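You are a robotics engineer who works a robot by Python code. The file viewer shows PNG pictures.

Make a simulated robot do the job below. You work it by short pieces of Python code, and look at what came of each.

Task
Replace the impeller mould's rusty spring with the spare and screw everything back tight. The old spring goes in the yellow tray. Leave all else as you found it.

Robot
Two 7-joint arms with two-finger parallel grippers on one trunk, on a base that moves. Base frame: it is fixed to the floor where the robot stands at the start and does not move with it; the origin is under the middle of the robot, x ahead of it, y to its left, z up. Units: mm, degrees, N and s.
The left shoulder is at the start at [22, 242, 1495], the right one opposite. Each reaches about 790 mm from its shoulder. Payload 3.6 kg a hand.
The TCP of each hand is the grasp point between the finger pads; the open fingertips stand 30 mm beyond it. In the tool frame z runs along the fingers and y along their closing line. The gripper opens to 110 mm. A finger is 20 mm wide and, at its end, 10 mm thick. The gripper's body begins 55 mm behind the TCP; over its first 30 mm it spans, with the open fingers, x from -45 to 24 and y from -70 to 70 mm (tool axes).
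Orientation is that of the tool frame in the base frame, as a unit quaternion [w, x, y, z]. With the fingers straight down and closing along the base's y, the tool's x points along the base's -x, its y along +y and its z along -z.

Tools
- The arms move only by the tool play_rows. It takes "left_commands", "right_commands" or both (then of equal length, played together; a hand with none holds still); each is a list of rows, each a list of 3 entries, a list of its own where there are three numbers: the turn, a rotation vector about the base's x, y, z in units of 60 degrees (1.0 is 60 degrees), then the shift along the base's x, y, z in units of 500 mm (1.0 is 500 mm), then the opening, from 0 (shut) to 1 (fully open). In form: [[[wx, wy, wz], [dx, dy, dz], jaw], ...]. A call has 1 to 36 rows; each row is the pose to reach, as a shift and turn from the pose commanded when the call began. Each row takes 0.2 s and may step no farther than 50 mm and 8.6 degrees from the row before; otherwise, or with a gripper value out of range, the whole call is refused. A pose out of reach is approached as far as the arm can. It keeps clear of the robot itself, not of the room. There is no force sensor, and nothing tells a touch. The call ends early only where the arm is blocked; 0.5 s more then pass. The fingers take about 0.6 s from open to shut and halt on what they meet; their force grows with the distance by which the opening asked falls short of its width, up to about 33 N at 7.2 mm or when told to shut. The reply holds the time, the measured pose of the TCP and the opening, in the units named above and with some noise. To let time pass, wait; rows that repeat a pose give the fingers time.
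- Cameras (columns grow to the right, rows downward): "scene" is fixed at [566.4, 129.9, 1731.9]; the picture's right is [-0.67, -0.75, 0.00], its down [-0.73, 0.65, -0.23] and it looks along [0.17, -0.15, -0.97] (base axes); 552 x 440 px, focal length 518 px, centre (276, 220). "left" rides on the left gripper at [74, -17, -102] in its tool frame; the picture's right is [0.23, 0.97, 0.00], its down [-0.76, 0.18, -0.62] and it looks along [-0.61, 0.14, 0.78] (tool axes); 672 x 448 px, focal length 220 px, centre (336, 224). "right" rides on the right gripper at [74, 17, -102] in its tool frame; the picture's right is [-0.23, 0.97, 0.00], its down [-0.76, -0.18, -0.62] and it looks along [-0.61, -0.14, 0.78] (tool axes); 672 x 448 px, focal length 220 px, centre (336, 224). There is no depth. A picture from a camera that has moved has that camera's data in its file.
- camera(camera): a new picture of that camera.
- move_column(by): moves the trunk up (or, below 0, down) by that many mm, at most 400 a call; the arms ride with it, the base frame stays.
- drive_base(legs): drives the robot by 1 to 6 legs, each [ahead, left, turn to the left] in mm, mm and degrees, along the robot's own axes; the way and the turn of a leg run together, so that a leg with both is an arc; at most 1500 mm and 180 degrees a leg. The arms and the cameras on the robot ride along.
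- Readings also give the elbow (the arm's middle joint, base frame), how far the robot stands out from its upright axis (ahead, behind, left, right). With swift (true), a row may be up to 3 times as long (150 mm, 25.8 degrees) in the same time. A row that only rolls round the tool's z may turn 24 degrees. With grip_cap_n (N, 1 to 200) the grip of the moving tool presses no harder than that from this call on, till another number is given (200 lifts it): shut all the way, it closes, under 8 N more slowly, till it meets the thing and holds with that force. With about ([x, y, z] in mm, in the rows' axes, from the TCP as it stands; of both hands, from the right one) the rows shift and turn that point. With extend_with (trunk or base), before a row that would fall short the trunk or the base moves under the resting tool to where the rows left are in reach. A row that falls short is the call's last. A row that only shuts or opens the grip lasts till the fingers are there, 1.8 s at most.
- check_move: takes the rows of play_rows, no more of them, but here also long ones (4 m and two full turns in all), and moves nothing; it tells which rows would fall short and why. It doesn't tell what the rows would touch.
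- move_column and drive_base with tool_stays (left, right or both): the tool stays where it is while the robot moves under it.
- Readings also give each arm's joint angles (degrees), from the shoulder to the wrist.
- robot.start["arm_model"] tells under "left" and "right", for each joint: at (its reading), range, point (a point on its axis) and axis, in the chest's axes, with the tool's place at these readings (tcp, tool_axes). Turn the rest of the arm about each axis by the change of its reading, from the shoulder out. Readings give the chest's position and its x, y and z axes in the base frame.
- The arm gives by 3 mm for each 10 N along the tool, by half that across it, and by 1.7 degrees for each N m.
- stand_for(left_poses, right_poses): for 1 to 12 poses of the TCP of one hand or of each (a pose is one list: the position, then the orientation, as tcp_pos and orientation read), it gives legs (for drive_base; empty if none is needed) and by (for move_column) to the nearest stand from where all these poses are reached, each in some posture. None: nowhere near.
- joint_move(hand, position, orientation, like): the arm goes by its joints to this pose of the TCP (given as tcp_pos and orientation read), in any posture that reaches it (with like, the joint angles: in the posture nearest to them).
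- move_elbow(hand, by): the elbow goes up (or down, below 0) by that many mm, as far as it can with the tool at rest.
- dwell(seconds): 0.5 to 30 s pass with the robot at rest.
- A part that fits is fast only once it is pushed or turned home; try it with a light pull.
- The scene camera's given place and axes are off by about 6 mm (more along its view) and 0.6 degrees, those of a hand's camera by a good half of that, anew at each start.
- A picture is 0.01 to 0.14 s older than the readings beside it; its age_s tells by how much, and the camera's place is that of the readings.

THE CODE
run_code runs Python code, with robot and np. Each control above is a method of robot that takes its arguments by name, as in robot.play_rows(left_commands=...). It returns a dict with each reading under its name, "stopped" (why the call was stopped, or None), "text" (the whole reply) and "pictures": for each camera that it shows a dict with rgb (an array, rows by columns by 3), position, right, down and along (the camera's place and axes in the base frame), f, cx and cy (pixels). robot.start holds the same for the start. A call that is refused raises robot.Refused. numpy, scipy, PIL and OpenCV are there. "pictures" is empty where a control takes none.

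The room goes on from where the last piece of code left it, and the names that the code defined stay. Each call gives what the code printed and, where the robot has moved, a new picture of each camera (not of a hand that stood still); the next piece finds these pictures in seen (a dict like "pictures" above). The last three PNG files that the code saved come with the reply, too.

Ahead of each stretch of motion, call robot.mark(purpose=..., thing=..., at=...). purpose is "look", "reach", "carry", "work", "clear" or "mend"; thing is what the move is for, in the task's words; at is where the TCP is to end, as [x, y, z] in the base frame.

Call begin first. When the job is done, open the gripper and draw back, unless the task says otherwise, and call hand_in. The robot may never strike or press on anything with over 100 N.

Request:
begin()

```text
The code runs in /workdir/runs/start0.
time: 0.0
left_tcp_pos: [385.8, 142.7, 1056.4]
left_orientation: [0.0, 0.0, 1.0, 0.0]
left_width: 110.0
left_joint angles: [11.5, -3.4, -14.4, 94.4, 49.6, -134.7, 64.8]
left_elbow: [112.3, 216.6, 1195.4]
right_tcp_pos: [381.5, -154.9, 1057.6]
right_orientation: [0.0, 0.0, 1.0, 0.0]
right_width: 110.1
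right_joint angles: [63.7, 33.9, -100.8, 96.2, -139.6, 80.8, -133.4]
right_elbow: [267.0, -391.0, 1367.4]
trunk travel left (down, up): [-608.0, 155.0]
robot x, y, heading: [-2.8, -1.4, 0.2]
stands out: [443.0, 270.0, 298.0, 461.0]
chest position: [2.7, 0.1, 1494.5]
chest axes: [[1.0, 0.0, -0.0065], [0.0, 1.0, 0.0001], [0.0065, -0.0001, 1.0]]
at 0 s; pictures: scene, right, left
```

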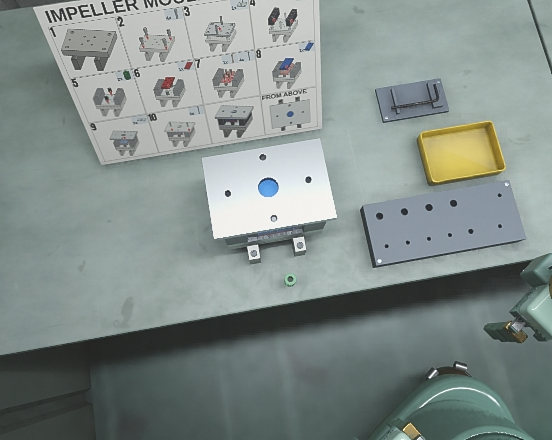

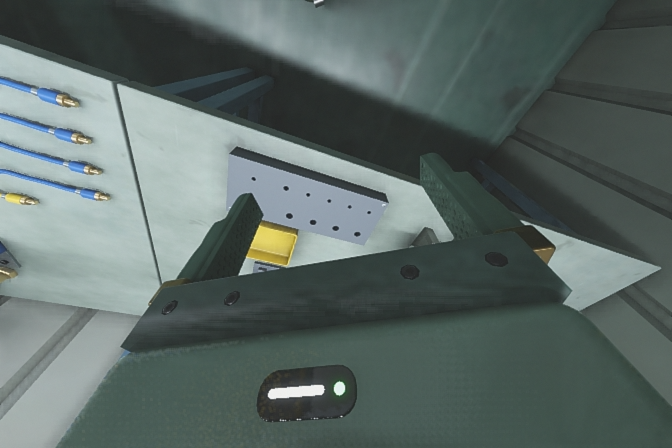

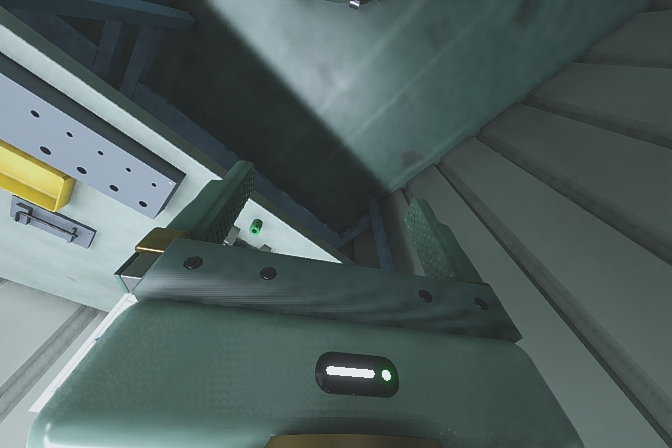

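```python
from PIL import Image
import cv2, os
print(os.getcwd(), os.listdir('.'))
st=robot.start
print(st.keys())
print(st['arm_model'])
for k,p in st['pictures'].items():
    print(k,{a:b for a,b in p.items() if a!='rgb'})
def crop(img,box,s,name,interp=cv2.INTER_CUBIC):
    x0,y0,x1,y1=box
    c=cv2.resize(img[y0:y1,x0:x1],None,fx=s,fy=s,interpolation=interp)
    Image.fromarray(c).save(name)
sc=st['pictures']['scene']['rgb']
crop(sc,(40,0,330,170),5,'a.png')
crop(sc,(190,130,350,300),7,'b.png')
crop(sc,(350,60,552,280),5,'c.png')
```

```text
/workdir/runs/start0 ['now.json', '.link', '.new', '.mark', '.shown', 'printed.txt', 'pics']
dict_keys(['stopped', 'text', 'time', 'left_tcp_pos', 'left_orientation', 'left_width', 'left_joint angles', 'left_elbow', 'right_tcp_pos', 'right_orientation', 'right_width', 'right_joint angles', 'right_elbow', 'trunk travel left (down, up)', 'robot x, y, heading', 'stands out', 'chest position', 'chest axes', 'pictures', 'arm_model'])
{'left': {'at': [11.52, -3.43, -14.45, 94.42, 49.64, -134.68, 64.85], 'range': [[-66.0, 170.0], [-23.0, 147.0], [-147.0, 147.0], [2.0, 144.0], [-164.0, 164.0], [-164.0, 164.0], [-172.0, 172.0]], 'point': [[19.5, 173.8, 0.2], [19.5, 241.8, 0.2], [38.2, 236.2, -91.3], [109.3, 215.9, -298.8], [202.8, 191.1, -300.7], [384.4, 143.4, -245.3], [384.8, 143.4, -300.3]], 'axis': [[0.0, -1.0, 0.0001], [0.9798, 0.0, 0.2], [-0.1997, 0.0598, 0.978], [-0.2561, -0.9666, 0.0068], [-0.9276, 0.2437, -0.2831], [-0.787, -0.3681, 0.4951], [-0.0065, 0.0, 1.0]], 'slides': [False, False, False, False, False, False, False], 'tcp': [385.7, 143.4, -435.3], 'tool_axes': [[-1.0, 0.0, -0.0064], [0.0, 1.0, 0.0], [0.0065, 0.0, -1.0]]}, 'right': {'at': [63.68, 33.89, -100.81, 96.22, -139.59, 80.76, -133.35], 'range': [[-66.0, 170.0], [-23.0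, 147.0], [-147.0, 147.0], [2.0, 144.0], [-164.0, 164.0], [-164.0, 164.0], [-172.0, 172.0]], 'point': [[19.5, -173.6, 0.3], [19.5, -241.6, 0.3], [89.1, -293.8, -34.1], [263.6, -391.8, -126.4], [316.4, -325.1, -172.4], [380.0, -154.5, -244.5], [380.3, -154.5, -299.5]], 'axis': [[0.0, -1.0, 0.0001], [-0.443, -0.0001, -0.8965], [0.7442, -0.5576, -0.3677], [0.5289, 0.1557, 0.8343], [0.3248, 0.871, -0.3685], [-0.6264, 0.5945, -0.5042], [0.0063, 0.0, -1.0]], 'slides': [False, False, False, False, False, False, False], 'tcp': [381.2, -154.5, -434.5], 'tool_axes': [[-1.0, 0.0002, -0.0063], [0.0002, 1.0, 0.0], [0.0063, 0.0, -1.0]]}}
scene {'position': array([ 566.4,  129.9, 1731.9]), 'right': array([-0.6663, -0.7457,  0.    ]), 'down': array([-0.7253,  0.6481, -0.2322]), 'along': array([ 0.1731, -0.1547, -0.9727]), 'f': 518.5, 'cx': 276.0, 'cy': 220.0, 'age_s': 0.064}
right {'position': array([ 308.3, -137.8, 1160.8]), 'right': array([2.270e-01, 9.739e-01, 2.000e-04]), 'down': array([ 0.762 , -0.1777,  0.6227]), 'along': array([ 0.6065, -0.1412, -0.7825]), 'f': 220.1, 'cx': 336.0, 'cy': 224.0, 'age_s': 0.052}
left {'position': array([ 313.4,  125.6, 1159. ]), 'right': array([-2.274e-01,  9.737e-01,  3.000e-04]), 'down': array([0.7618, 0.1778, 0.6229]), 'along': array([ 0.6065,  0.1419, -0.7823]), 'f': 220.1, 'cx': 336.0, 'cy': 224.0, 'age_s': 0.03}
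at 0 s; pictures: a.png, b.png, c.png
```

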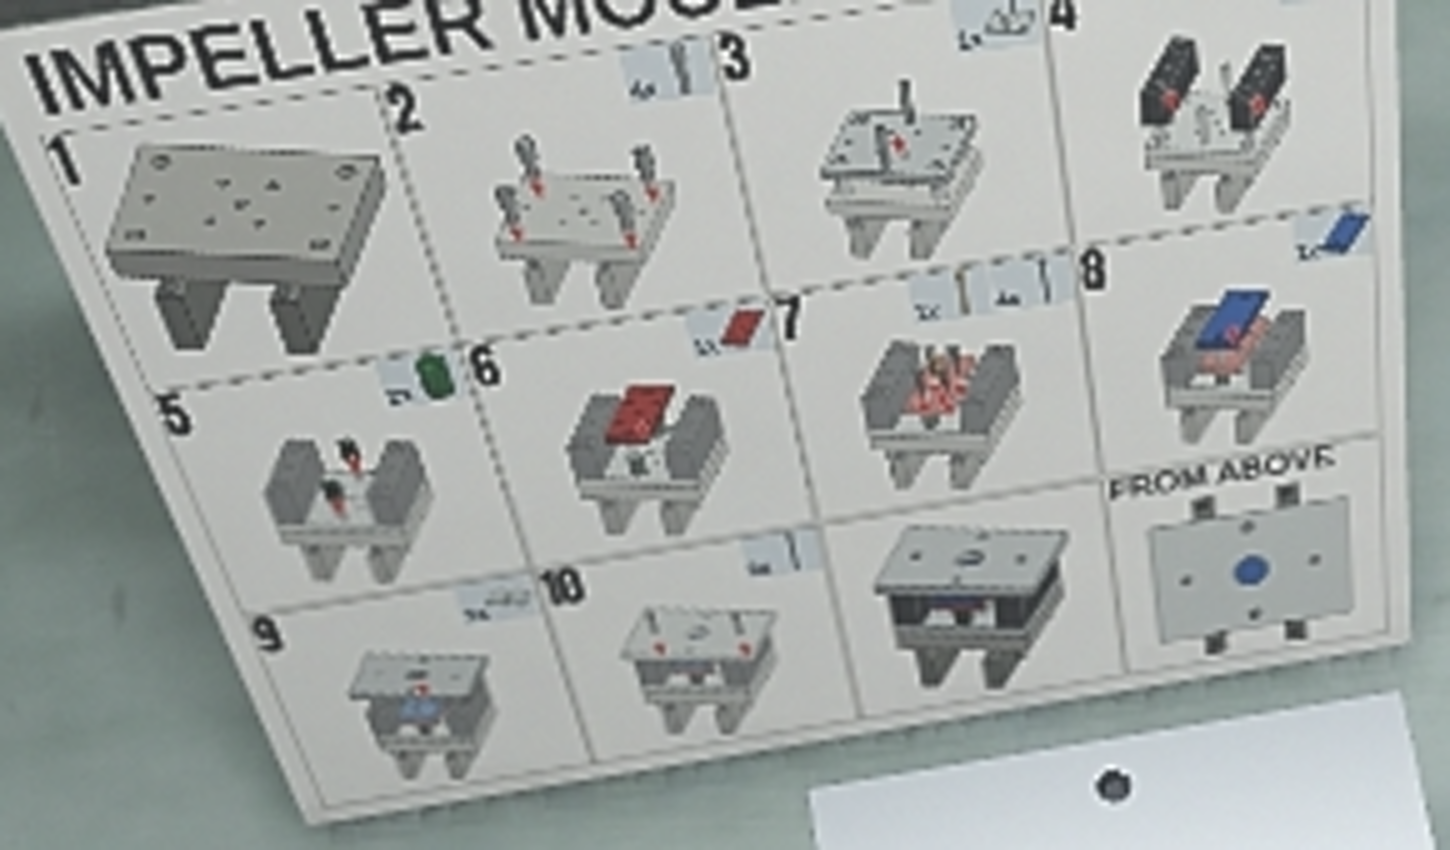

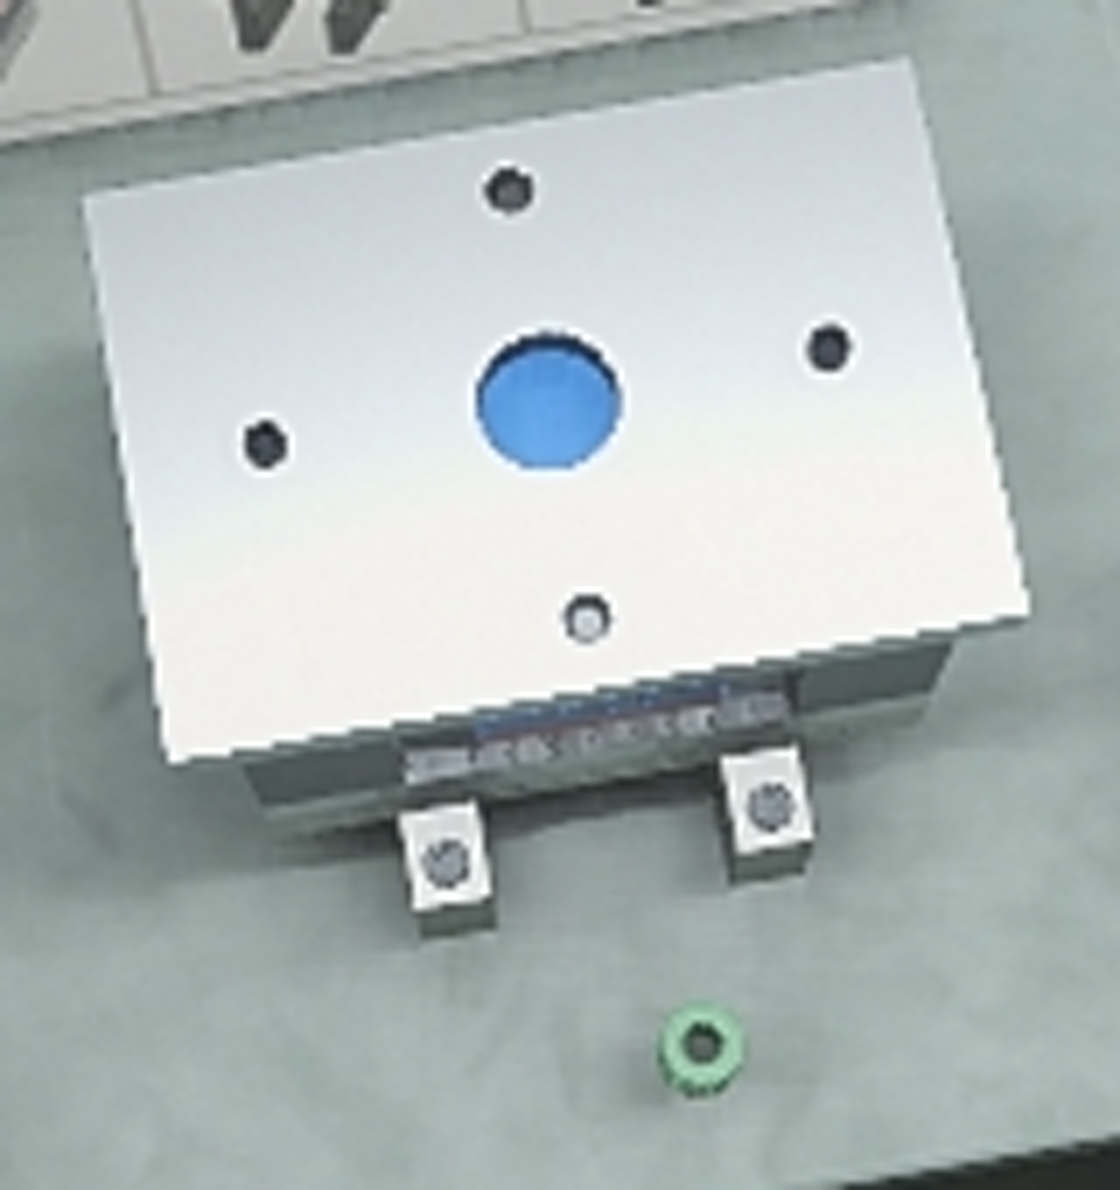

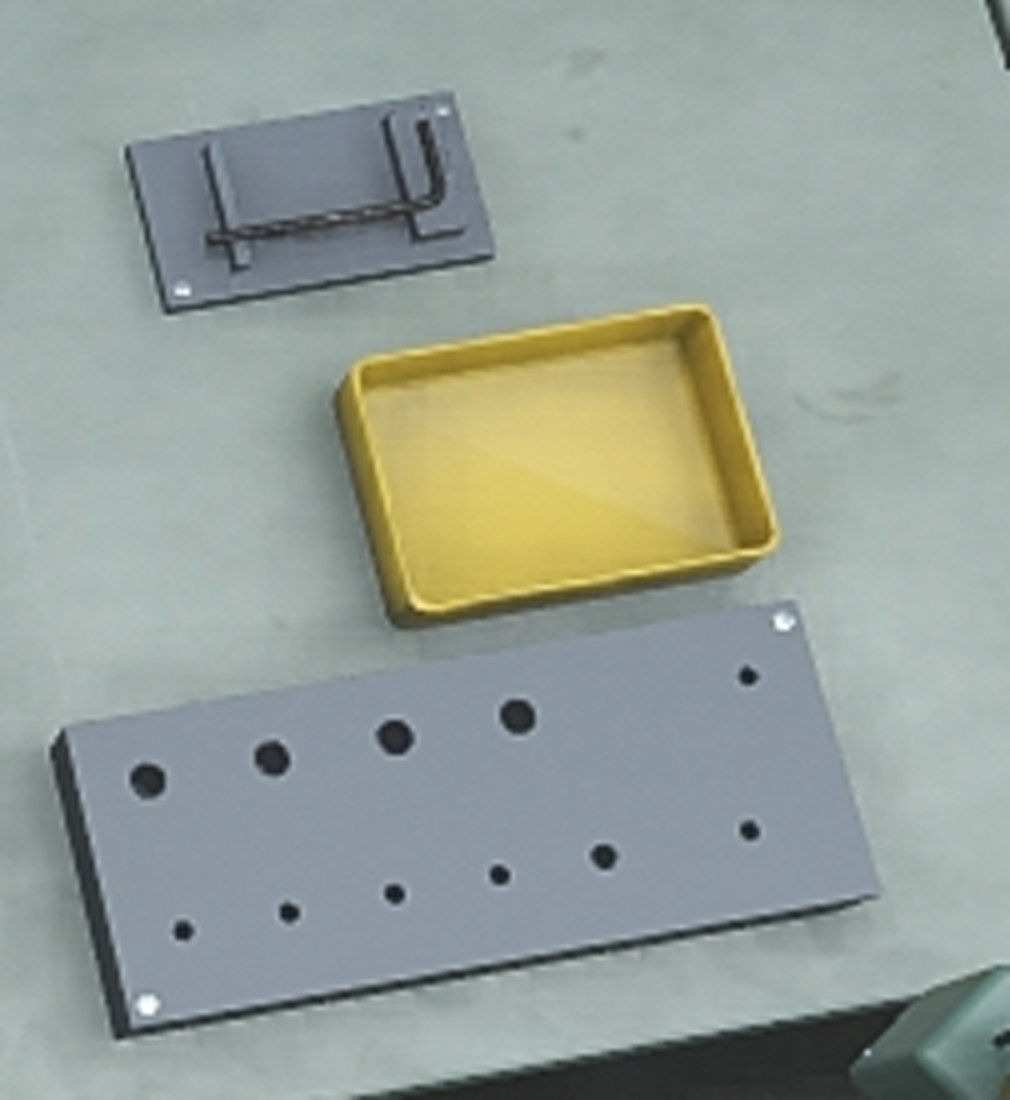

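```python
import time
def grab(cam,n=6):
    ims=[];p=None
    for i in range(n):
        r=robot.camera(camera=cam)
        p=r['pictures'][cam]; ims.append(p['rgb'].astype(np.float32))
    q=dict(p); q['f32']=np.mean(ims,0); q['rgb']=np.clip(q['f32']+.5,0,255).astype(np.uint8); q['r']={k:v for k,v in r.items() if k not in('pictures','text')}
    return q
t=time.time()
S0=grab('scene',10); L0=grab('left',6); R0=grab('right',6)
print(time.time()-t, S0['r']['time'],R0['r']['time'])
crop(S0['rgb'],(40,0,330,170),6,'a.png',cv2.INTER_LANCZOS4)
crop(L0['rgb'],(0,50,330,330),4,'b.png')
crop(R0['rgb'],(200,120,460,290),5,'c.png')
```

```text
Traceback (most recent call last):
  File "code2", line 12, in <module>
    print(time.time()-t, S0['r']['time'],R0['r']['time'])
                         ~~~~~~~^^^^^^^^
KeyError: 'time'
at 0 s; pictures: none, as the robot has not moved
```

```python
print(S0['r'],{a:b for a,b in L0.items() if a not in('rgb','f32')})
crop(S0['rgb'],(40,0,330,170),6,'a.png',cv2.INTER_LANCZOS4)
crop(L0['rgb'],(0,50,330,330),4,'b.png')
crop(R0['rgb'],(200,120,460,290),5,'c.png')
```

```text
{'stopped': None, 'taken': ''} {'position': array([ 313.4,  125.6, 1159. ]), 'right': array([-2.274e-01,  9.737e-01,  3.000e-04]), 'down': array([0.7618, 0.1778, 0.6229]), 'along': array([ 0.6065,  0.1419, -0.7823]), 'f': 220.1, 'cx': 336.0, 'cy': 224.0, 'age_s': 0.03, 'r': {'stopped': None, 'taken': ''}}
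at 0 s; pictures: a.png, b.png, c.png
```

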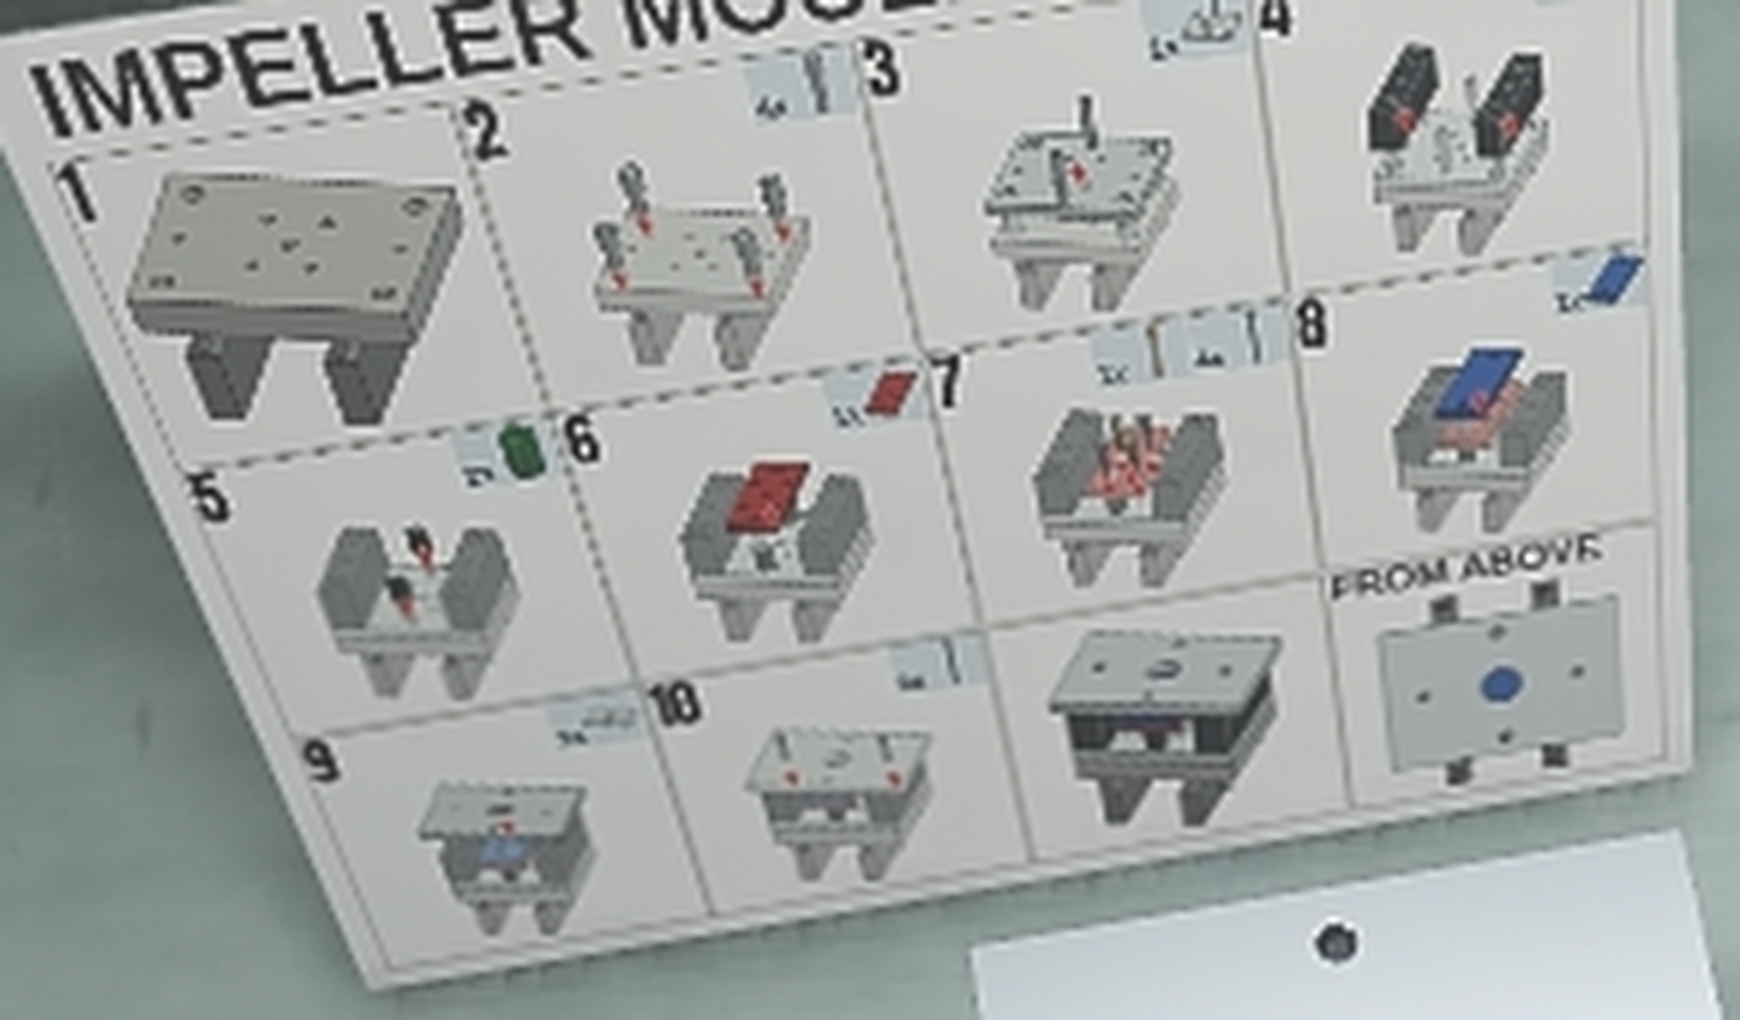

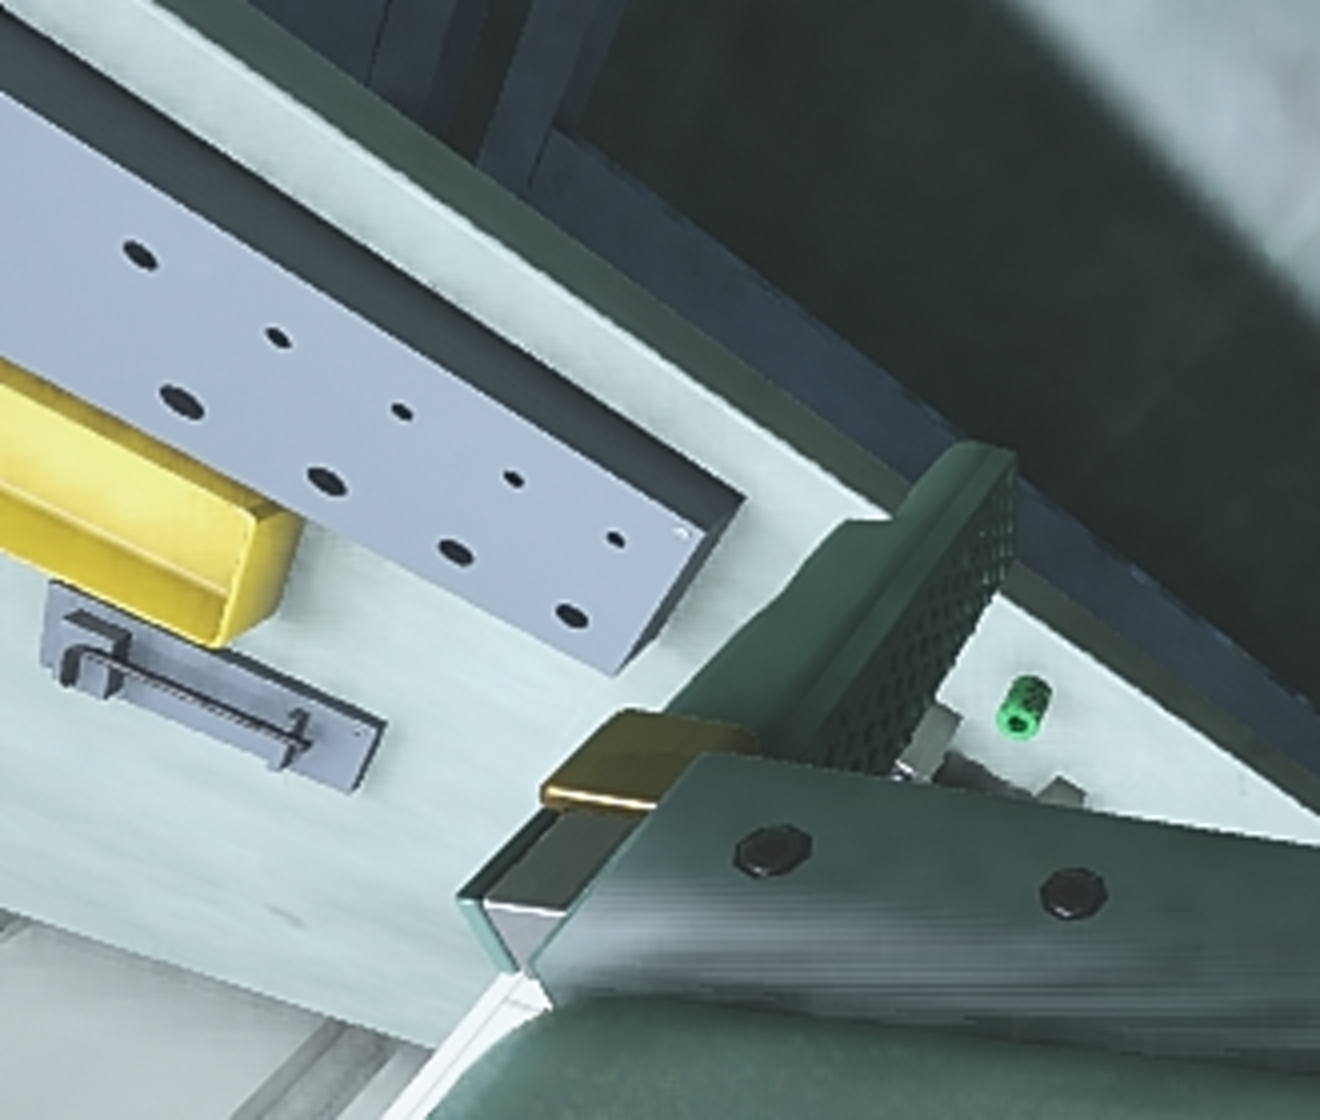

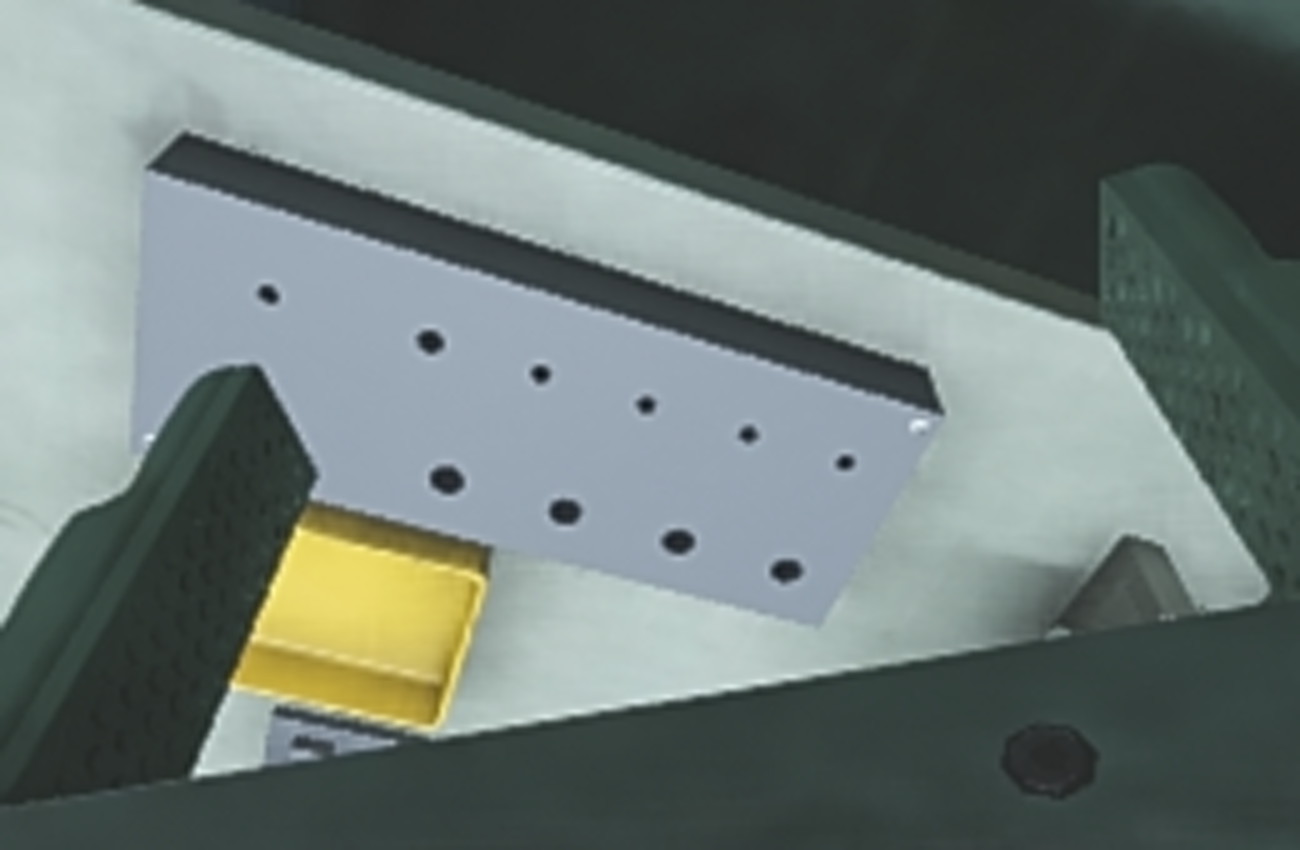

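```python
from scipy.spatial.transform import Rotation as Rot
from scipy.optimize import least_squares
np.set_printoptions(precision=2,suppress=True,linewidth=160)
def ray(c,uv):
    d=c['along']+c['right']*(uv[0]-c['cx'])/c['f']+c['down']*(uv[1]-c['cy'])/c['f']
    return np.array(c['position'],float),d/np.linalg.norm(d)
def onz(c,uv,z):
    o,d=ray(c,uv); return o+d*(z-o[2])/d[2]
def proj(c,P):
    v=np.asarray(P,float)-c['position']; w=v@c['along']
    return np.stack([c['cx']+c['f']*(v@c['right'])/w, c['cy']+c['f']*(v@c['down'])/w],-1)
def tri(obs):
    A=np.zeros((3,3));b=np.zeros(3)
    for c,uv in obs:
        o,d=ray(c,uv);M=np.eye(3)-np.outer(d,d);A+=M;b+=M@o
    P=np.linalg.solve(A,b)
    return P,[proj(c,P)-uv for c,uv in obs]
def blob(c,uv,r=6,dark=True):
    g=(c['f32'] if 'f32' in c else c['rgb'].astype(np.float32)).mean(2)
    u,v=uv
    for it in range(3):
        u0,v0=int(round(u)),int(round(v))
        p=g[v0-r:v0+r+1,u0-r:u0+r+1]
        yy,xx=np.mgrid[-r:r+1,-r:r+1]
        ring=(np.hypot(xx,yy)>r-1)&(np.hypot(xx,yy)<r+.6)
        bg=np.median(p[ring])
        w=(bg-p) if dark else (p-bg)
        w=w*(np.hypot(xx,yy)<r)
        m=w.max(); w=np.clip((w-0.2*m)/(0.5*m),0,1)
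        u=u0+(w*xx).sum()/w.sum(); v=v0+(w*yy).sum()/w.sum()
    return np.array([u,v])+0.5   # pixel centres at +0.5
sc_h=[(350+x/5,60+y/5) for x,y in [(183,931),(289,912),(394,894),(499,875),(603,856),(749,830),(148,780),(272,758),(395,737),(518,716),(747,676)]]
l_h=[(x/4,50+y/4) for x,y in [(616,539),(513,479),(401,411),(278,337),(140,254)]]+[None]+[(x/4,50+y/4) for x,y in [(571,615),(455,551),(327,481),(182,401)]]+[None]
r_h=[(200+x/5,120+y/5) for x,y in [(846,462),(748,434),(646,404),(540,373),(430,341),(268,293),(786,570),(678,541),(565,511),(447,480)]]+[None]
rack_obs=[]
for a,b,c in zip(sc_h,l_h,r_h):
    ob=[(S0,blob(S0,np.array(a)-.5,7))]
    if b: ob.append((L0,blob(L0,np.array(b)-.5,8)))
    if c: ob.append((R0,blob(R0,np.array(c)-.5,7)))
    rack_obs.append(ob)
    if len(ob)>1:
        P,e=tri(ob); print(P,np.array(e).ravel(), tri(ob[1:])[0] if len(ob)>2 else '')
```

```text
[ 559.57 -131.84  823.44] [ 1.51 -0.2   2.09 -0.31  0.14  1.03] [ 556.33 -131.82  827.14]
[ 538.99 -164.75  823.41] [ 1.61 -0.25  2.24 -0.43  0.32  1.13] [ 536.18 -164.66  826.81]
[ 518.63 -198.3   822.34] [ 1.72 -0.33  2.34 -0.43  0.54  1.09] [ 516.33 -198.32  825.29]
[ 498.15 -231.82  821.48] [ 1.83 -0.28  2.53 -0.55  0.71  1.27] [ 496.02 -231.71  824.33]
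[ 477.5  -265.31  820.75] [ 2.09 -0.3   2.81 -0.57  1.    1.39] [ 475.56 -265.36  823.38]
[ 449.42 -316.59  808.76] [ 1.04 -0.77  1.27 -0.44] 
[ 607.46 -162.04  823.07] [ 1.8  -0.59  2.16 -0.13  0.39  0.59] [ 604.21 -162.36  826.4 ]
[ 583.22 -201.46  822.45] [ 1.76 -0.46  2.24 -0.14  0.44  0.65] [ 580.32 -201.46  825.58]
[ 559.06 -241.02  821.69] [ 1.93 -0.55  2.39 -0.22  0.71  0.69] [ 556.89 -241.35  824.18]
[ 534.57 -280.37  821.23] [ 2.17 -0.6   2.61 -0.34  1.03  0.8 ] [ 532.92 -281.18  823.11]
at 0 s; pictures: none, as the robot has not moved
```

```python
def tf(P,a=-31.5):
    a=np.radians(a);P=np.asarray(P)
    return np.array([P[0]*np.cos(a)+P[1]*np.sin(a),-P[0]*np.sin(a)+P[1]*np.cos(a),P[2]])
def C(x,y): return (350+x/5,60+y/5)
def B(x,y): return (190+x/7,130+y/7)
def Lc(x,y): return (x/4,50+y/4)
def Rc(x,y): return (200+x/5,120+y/5)
for n,ob in dict(
 rack_bot_FL=[(S0,C(115,1038)),(L0,Lc(746,499)),(R0,Rc(928,367))],
 rack_top_FL=[(S0,C(131,1027)),(L0,Lc(708,535)),(R0,Rc(944,413))],
 rack_top_BL=[(S0,C(66,729)),(L0,Lc(612,675)),(R0,Rc(818,627))],
 rack_top_FR=[(S0,C(882,895)),(R0,Rc(147,167))],
 spring_top=[(S0,B(703,1043)),(L0,Lc(1018,722))],
 key_end=[(S0,C(207,240)),(L0,Lc(310,745))],
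 key_bend=[(S0,C(436,200)),(L0,Lc(72,652))],
 key_short=[(S0,C(423,122)),(L0,Lc(67,686))],
 holder_BL=[(S0,C(130,146)),(L0,Lc(352,793))],
 holder_FL=[(S0,C(170,308)),(L0,Lc(383,727))],
 tray_BL=[(S0,C(360,362)),(L0,Lc(220,645)),(R0,Rc(437,727))],
 tray_FL=[(S0,C(417,610)),(L0,Lc(257,515)),(R0,Rc(485,577))],
 ).items():
    P,e=tri(ob);print(n,P,tf(P),np.array(e).ravel())
for z in (900,930,960,990):
    print(z)
    Ps=[onz(S0,B(*p),z) for p in [(83,198),(908,57),(1031,612),(168,765),(265,444),(828,348),(509,190),(587,617),(549,400)]]
    print(np.array([tf(P)[:2] for P in Ps]).T)
print([tf(onz(S0,p,800)) for p in [(0,354),(552,255),(103,165),(322,128),(0,10),(530,10)]])
print(open('now.json').read()[:1500]); print(os.listdir('pics'))
```

```text
rack_bot_FL [547.4  -94.38 790.14] [516.05 205.54 790.14] [ 1.46  0.07  2.03 -0.7  -0.09  1.69]
rack_top_FL [547.52 -93.74 822.63] [515.82 206.15 822.63] [ 1.35 -0.17  1.93 -1.05  0.19  1.69]
rack_top_BL [ 641.2  -154.12  822.56] [627.24 203.62 822.56] [ 2.   -0.77  2.15  0.25  0.38  0.17]
rack_top_FR [ 400.06 -337.38  803.41] [517.39 -78.63 803.41] [ 1.16 -0.71  1.48 -0.34]
spring_top [631.61  33.74 818.54] [520.91 358.79 818.54] [ 1.59 -0.91  1.65  0.41]
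key_end [ 745.76 -336.01  807.04] [811.43 103.16 807.04] [ 2.45 -0.36  3.04  0.83]
key_bend [ 697.06 -411.04  812.54] [809.11  13.74 812.54] [ 2.72 -0.16  4.06  1.24]
key_short [ 724.52 -431.77  810.15] [843.36  10.41 810.15] [ 2.2  -0.16  3.22  0.91]
holder_BL [ 797.64 -347.52  794.54] [861.68 120.46 794.54] [ 2.08 -0.37  2.42  0.59]
holder_FL [ 738.46 -310.85  793.05] [792.06 120.8  793.05] [ 1.74 -0.28  2.08  0.59]
tray_BL [ 671.36 -338.61  815.44] [749.35  62.07 815.44] [ 1.53 -0.55  1.42  0.25  0.56 -0.13]
tray_FL [ 588.07 -284.75  815.62] [650.19  64.48 815.62] [ 1.94 -0.75  1.95 -0.06  0.92  0.24]
900
[[738.87 738.98 596.65 596.62 669.66 669.23 722.46 614.15 668.35]
 [475.87 271.77 270.88 476.77 442.2  305.43 373.85 374.16 373.62]]
930
[[727.2  727.3  590.1  590.07 660.47 660.06 711.37 606.97 659.22]
 [473.37 276.63 275.78 474.24 440.92 309.08 375.04 375.34 374.81]]
960
[[715.52 715.62 583.56 583.52 651.29 650.89 700.29 599.79 650.08]
 [470.88 281.5  280.68 471.72 439.64 312.73 376.22 376.51 376.01]]
990
[[703.84 703.94 577.01 576.98 642.11 641.73 689.2  592.61 640.95]
 [468.39 286.36 285.57 469.19 438.36 316.38 377.41 377.68 377.2 ]]
[array([483.73, 882.42, 800.  ]), array([ 479.94, -115.17,  800.  ]), array([797.91, 670.55, 800.  ]), array([797.63, 247.07, 800.  ]), array([1169.2 ,  843.65,  800.  ]), array([ 975.7 , -223.08,  800.  ])]
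{"scene": "pics/001_scene", "right": "pics/001_right", "left": "pics/001_left"}
['001_scene.png', '021_right.json', '014_left.png', '001_right.png', '009_scene.png', '000_scene.png', '010_scene.png', '000_left.json', '016_left.json', '011_scene.png', '006_scene.png', '018_right.png', '001_right.json', '000_left.png', '009_scene.json', '002_scene.png', '007_scene.png', '022_right.png', '011_scene.json', '017_left.json', '019_right.png', '000_scene.json', '015_left.png', '023_right.png', '013_left.json', '021_right.png', '005_scene.png', '013_left.png', '005_scene.json', '012_left.png', '003_scene.json', '003_scene.png', '000_right.png', '018_right.json', '017_left.png', '020_right.json', '001_left.png', '006_scene.json', '001_left.json', '015_left.json', '007_scene.json', '019_right.json', '014_left.json', '008_scene.png', '023_right.json', '004_scene.json', '010_scene.json', '002_scene.json', '004_scene.png', '012_left.json', '008_scene.json', '016_left.png', '022_right.json', '020_right.png', '001_scene.json', '000_right.json']
at 0 s; pictures: none, as the robot has not moved
```

```python
def gam(im,g=0.55): return (255*(im/255.)**g).astype(np.uint8)
crop(gam(L0['f32']),(0,0,672,300),2.5,'a.png')
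crop(gam(R0['f32']),(0,0,672,300),2.5,'b.png')
crop(gam(S0['f32']),(0,220,552,440),3,'c.png')
A=np.radians(-31.5)
U=np.array([np.cos(A),np.sin(A),0]);V=np.array([-np.sin(A),np.cos(A),0]);Z=np.array([0,0,1.])
TB=np.stack([U,V,Z],1)
def W(u,v,z): return TB@np.array([u,v,z],float)
Rdown=np.diag([-1.,1,-1])
def Rz(a): return Rot.from_euler('z',a,degrees=True).as_matrix()
def Rx(a): return Rot.from_euler('x',a,degrees=True).as_matrix()
def Ry(a): return Rot.from_euler('y',a,degrees=True).as_matrix()
def quat(R):
    q=Rot.from_matrix(R).as_quat(); return [float(q[3]),float(q[0]),float(q[1]),float(q[2])]
def q2R(q): return Rot.from_quat([q[1],q[2],q[3],q[0]]).as_matrix()
def pose(p,R): return [float(x) for x in p]+quat(R)
def D(yaw=0): return TB@Rz(yaw)@Rdown
r=robot.stand_for(left_poses=[pose(W(660,441,1040),D()),pose(W(660,309,1040),D()),pose(W(640,375,960),D(90)),pose(W(620,620,820),D(90))],
  right_poses=[pose(W(810,55,835),D(90)),pose(W(560,-30,880),D()),pose(W(660,441,965),D()),pose(W(715,375,900),D()),pose(W(521,359,830),D())])
print(r)
```

```text
{'stopped': None, 'text': 'legs: [[450.0, 75.0, 0.0]]\nby: -200.0', 'legs': [[450.0, 75.0, 0.0]], 'by': -200.0, 'pictures': {}}
at 0 s; pictures: scene, a.png, b.png, c.png
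```

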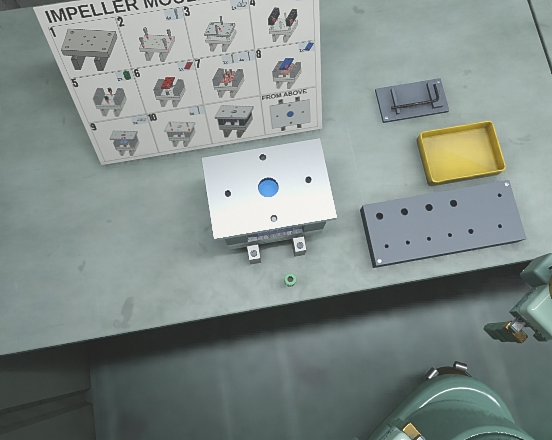

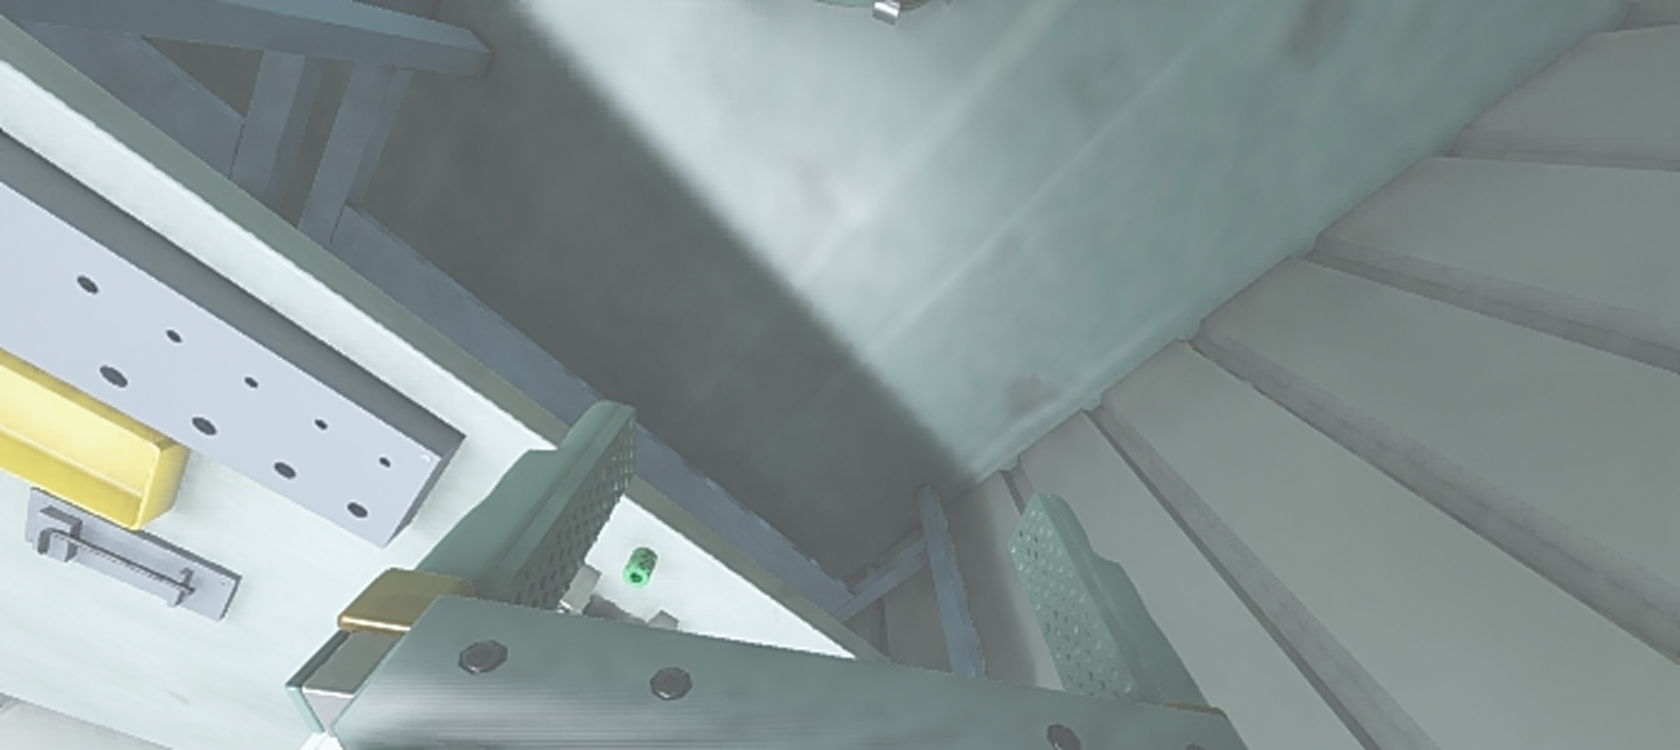

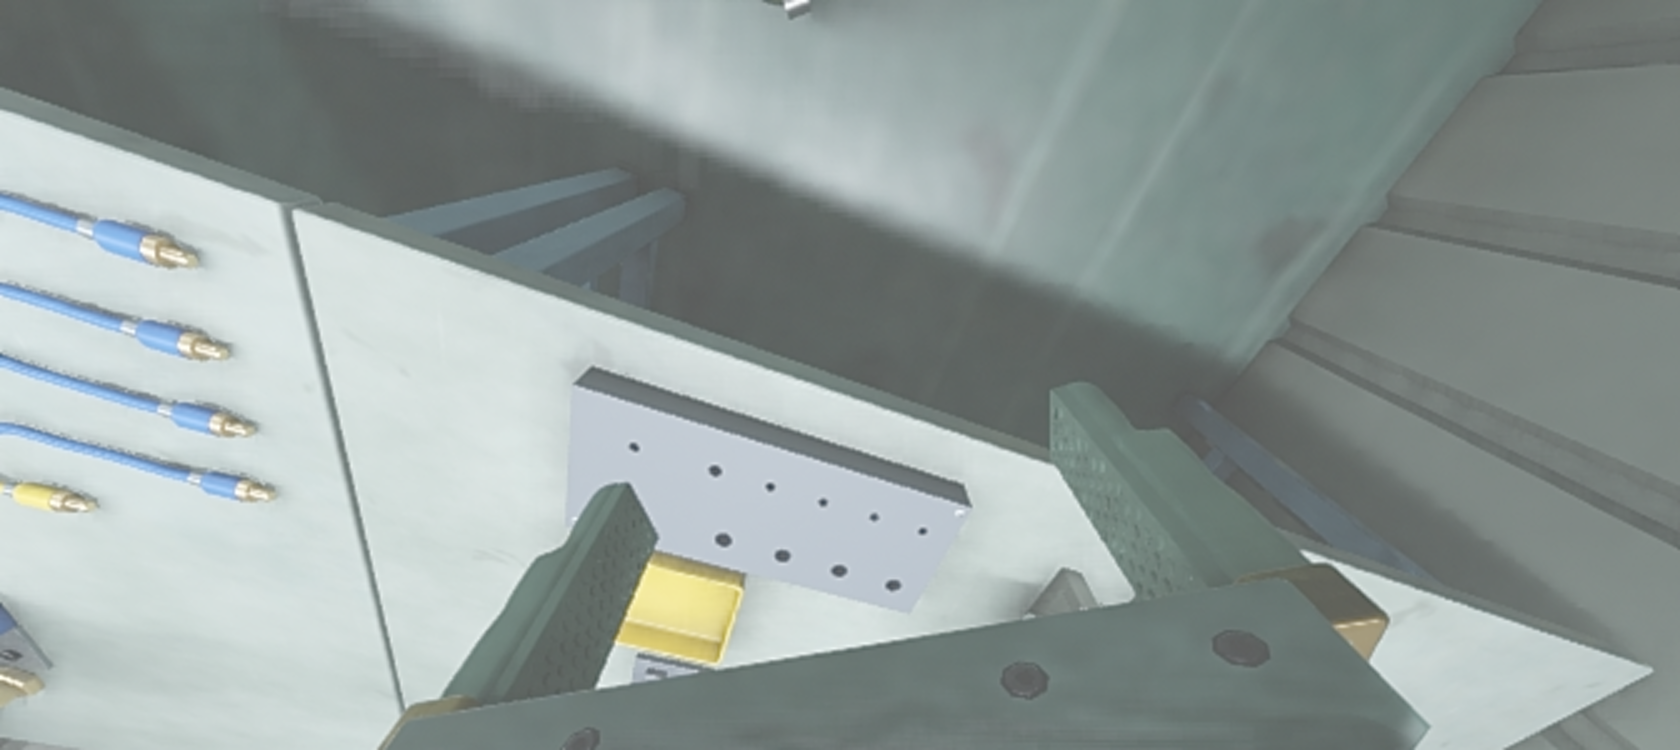

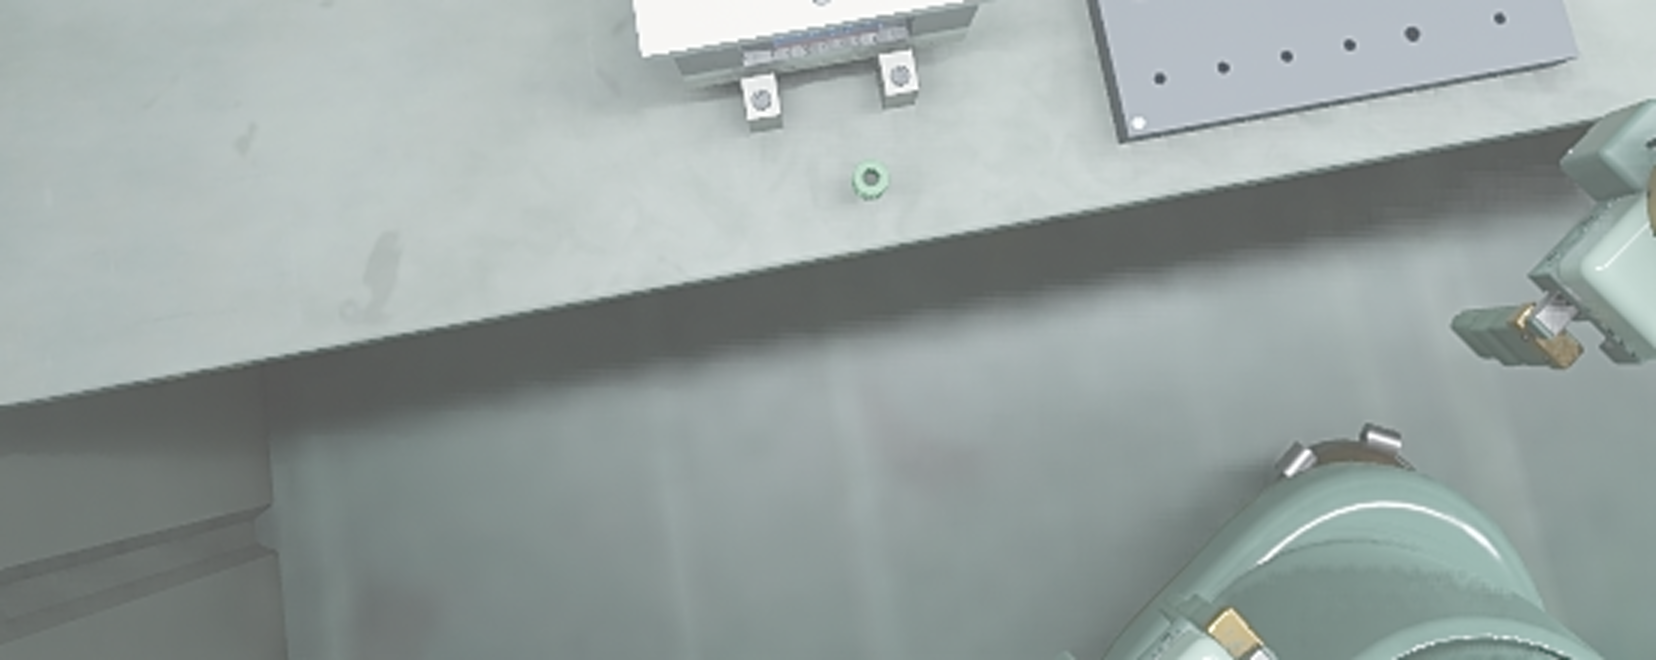

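```python
AM=robot.start['arm_model']
def fk(h,q,full=False):
    m=AM[h];R=np.eye(3);t=np.zeros(3);ax=[];pt=[]
    for i in range(7):
        a=np.array(m['axis'][i],float);a/=np.linalg.norm(a);p=np.array(m['point'][i],float)
        ax.append(R@a);pt.append(R@p+t)
        Ri=Rot.from_rotvec(a*np.radians(q[i]-m['at'][i])).as_matrix()
        t=t+R@(p-Ri@p);R=R@Ri
    T=np.array(m['tool_axes'],float).T
    P=R@np.array(m['tcp'])+t;RR=R@T
    return (P,RR,np.array(ax),np.array(pt)) if full else (P,RR)
def ik(h,P,R,q0,it=60,margin=3):
    m=AM[h];lo,hi=np.array(m['range']).T;q=np.array(q0,float)
    for k in range(it):
        p,r,ax,pt=fk(h,q,True)
        e=np.r_[P-p,200*Rot.from_matrix(R@r.T).as_rotvec()]
        if np.linalg.norm(e)<0.2:break
        J=np.r_[np.cross(ax,p-pt).T,200*ax.T]
        fr=np.ones(7,bool)
        for _ in range(3):
            Jf=J*fr
            dq=np.degrees(Jf.T@np.linalg.solve(Jf@Jf.T+30*np.eye(6),e))
            bad=((q<=lo+margin+1e-6)&(dq<0))|((q>=hi-margin-1e-6)&(dq>0))
            if not bad.any():break
            fr&=~bad
        s=np.abs(dq).max()
        if s>15:dq*=15/s
        q=np.clip(q+dq,lo+margin,hi-margin)
    return q,np.linalg.norm(e)
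def follow(h,q0,poses,cp,cR,n=12):
    # poses in base frame; chest pose cp,cR
    q=np.array(q0,float);p,r=fk(h,q);out=[]
    for P,R in poses:
        P=cR.T@(P-cp);R=cR.T@R
        rv=Rot.from_matrix(R@r.T).as_rotvec();worst=0
        for s in np.linspace(0,1,n+1)[1:]:
            q,e=ik(h,p+(P-p)*s,Rot.from_rotvec(rv*s).as_matrix()@r,q,25);worst=max(worst,e)
        p,r=P,R
        pts=fk(h,q,True)[3]
        out.append((q.copy(),e,worst,TB.T@(cR@pts[3]+cp)))
    return out
qL=robot.start['left_joint angles'];qR=robot.start['right_joint angles']
for (u0,v0,zc) in [(280,310,1330),(300,300,1380),(260,300,1300)]:
    print(u0,v0,zc)
    cp=W(u0,v0,zc)
    for h,q0,ps in [('left',qL,[(W(660,441,1040),D()),(W(660,309,1040),D()),(W(620,375,960),D(90)),(W(600,620,820),D(90))]),
      ('right',qR,[(W(810,55,835),D(90)),(W(560,-30,880),D()),(W(660,441,965),D()),(W(715,375,900),D()),(W(521,359,830),D())])]:
        for o in follow(h,q0,ps,cp,TB): print(h,o[0].round(0),round(o[1],1),round(o[2],1),o[3].round(0))
```

```text
280 310 1330
left [  12.  -20.   -7.  114.   49. -161.   69.] 42.5 42.5 [ 389.  442. 1051.]
left [  20.  -20.  -27.   98.   62. -161.   98.] 34.3 42.3 [ 423.  433. 1068.]
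left [   6.  -20.  -17.  106.   49. -157.  169.] 2.2 32.0 [ 356.  437. 1044.]
left [  -3.   19.   -7.   96.   55. -111.  134.] 0.0 0.0 [ 313.  653. 1034.]
right [  78.   25. -144.   72. -143.   21. -169.] 95.3 95.3 [ 579.  -47. 1247.]
right [  87.   58. -144.  113. -134.   48. -122.] 0.0 83.3 [ 476. -188. 1297.]
right [  80.  -17. -115.   61. -110.   79. -123.] 0.1 0.1 [ 583.  186. 1269.]
right [  72.  -12. -117.   50. -109.   72. -135.] 0.2 0.2 [ 582.  157. 1227.]
right [  66.   -7. -128.   86. -134.   67.  -89.] 0.0 0.0 [ 572.  129. 1188.]
300 300 1380
left [   8.  -20.   -5.  113.   49. -161.   68.] 16.2 16.2 [ 389.  433. 1095.]
left [  14.  -20.  -26.   98.   59. -161.   95.] 10.1 16.1 [ 416.  423. 1107.]
left [  -1.  -19.  -16.  105.   34. -138.  153.] 0.0 7.2 [ 344.  434. 1087.]
left [ -6.  16.  -3.  88.  45. -99. 123.] 0.0 0.0 [ 319.  624. 1078.]
right [  71.   21. -144.   65. -142.   19. -169.] 87.1 87.1 [ 593.  -39. 1263.]
right [  75.   54. -140.  107. -142.   44. -114.] 0.0 74.9 [ 504. -184. 1308.]
right [  71.  -20. -115.   55. -117.   77. -122.] 0.1 0.1 [ 585.  190. 1277.]
right [  63.  -16. -115.   40. -114.   70. -137.] 0.0 0.2 [ 576.  168. 1238.]
right [  56.   -9. -128.   75. -139.   66.  -92.] 0.0 0.0 [ 561.  131. 1194.]
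260 300 1300
left [  17.  -20.   -5.  113.   48. -161.   68.] 55.8 55.8 [ 393.  433. 1029.]
left [  25.  -20.  -24.   97.   63. -161.   97.] 47.4 55.7 [ 424.  424. 1048.]
left [   9.  -20.  -15.  108.   52. -161.  169.] 15.4 45.4 [ 354.  428. 1018.]
left [   0.   15.   -0.   98.   57. -121.  134.] 0.0 8.5 [311. 624. 999.]
right [  82.   24. -144.   74. -142.   22. -169.] 102.6 102.6 [ 565.  -55. 1236.]
right [  93.   57. -144.  115. -129.   51. -126.] 0.0 90.4 [ 463. -196. 1287.]
right [  84.  -20. -115.   55. -104.   81. -128.] 0.1 0.1 [ 561.  189. 1259.]
right [  76.  -15. -117.   44. -104.   75. -140.] 0.2 0.2 [ 562.  163. 1215.]
right [  72.   -8. -127.   87. -128.   66.  -91.] 0.0 0.0 [ 564.  127. 1188.]
at 0 s; pictures: none, as the robot has not moved
```

```python
print(open('pics/001_left.json').read())
tgt=W(270,305,0);th=np.radians(-31.5)
leg=Rz(15.75)@tgt/(np.sin(th/2)/(th/2))
print(tgt,leg)
robot.mark(purpose='reach',thing='hex key',at=[float(x) for x in W(270+381,305-155,1057)])
r=robot.drive_base(legs=[[float(leg[0]),float(leg[1]),-31.5]])
print(r['text']); print(tf(r['chest position']))
```

```text
{"position": [313.4, 125.6, 1159.0], "right": [-0.2274, 0.9737, 0.0003], "down": [0.7618, 0.1778, 0.6229], "along": [0.6065, 0.1419, -0.7823], "f": 220.1, "cx": 336.0, "cy": 224.0, "age_s": 0.03}
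[389.57 118.98   0.  ] [347.01 223.06   0.  ]
time: 4.5
left_tcp_pos: [790.8, 42.6, 1056.8]
left_orientation: [0.0, 0.267, 0.964, 0.0]
left_width: 110.0
left_joint angles: [11.5, -3.4, -14.4, 94.4, 49.7, -134.6, 64.8]
left_elbow: [592.4, 246.8, 1195.3]
right_tcp_pos: [634.0, -210.0, 1056.8]
right_orientation: [0.001, 0.267, 0.964, -0.001]
right_width: 110.1
right_joint angles: [63.7, 33.9, -100.8, 96.2, -139.6, 80.8, -133.4]
right_elbow: [412.9, -352.5, 1364.5]
trunk travel left (down, up): [-608.0, 155.0]
robot x, y, heading: [387.4, 117.6, -31.0]
stands out: [443.0, 289.0, 298.0, 461.0]
chest position: [389.2, 117.1, 1495.3]
chest axes: [[0.8573, -0.5148, -0.0063], [0.5148, 0.8573, 0.0003], [0.0052, -0.0035, 1.0]]
[ 270.66  303.2  1495.3 ]
at 4 s; pictures: scene, right, left
```

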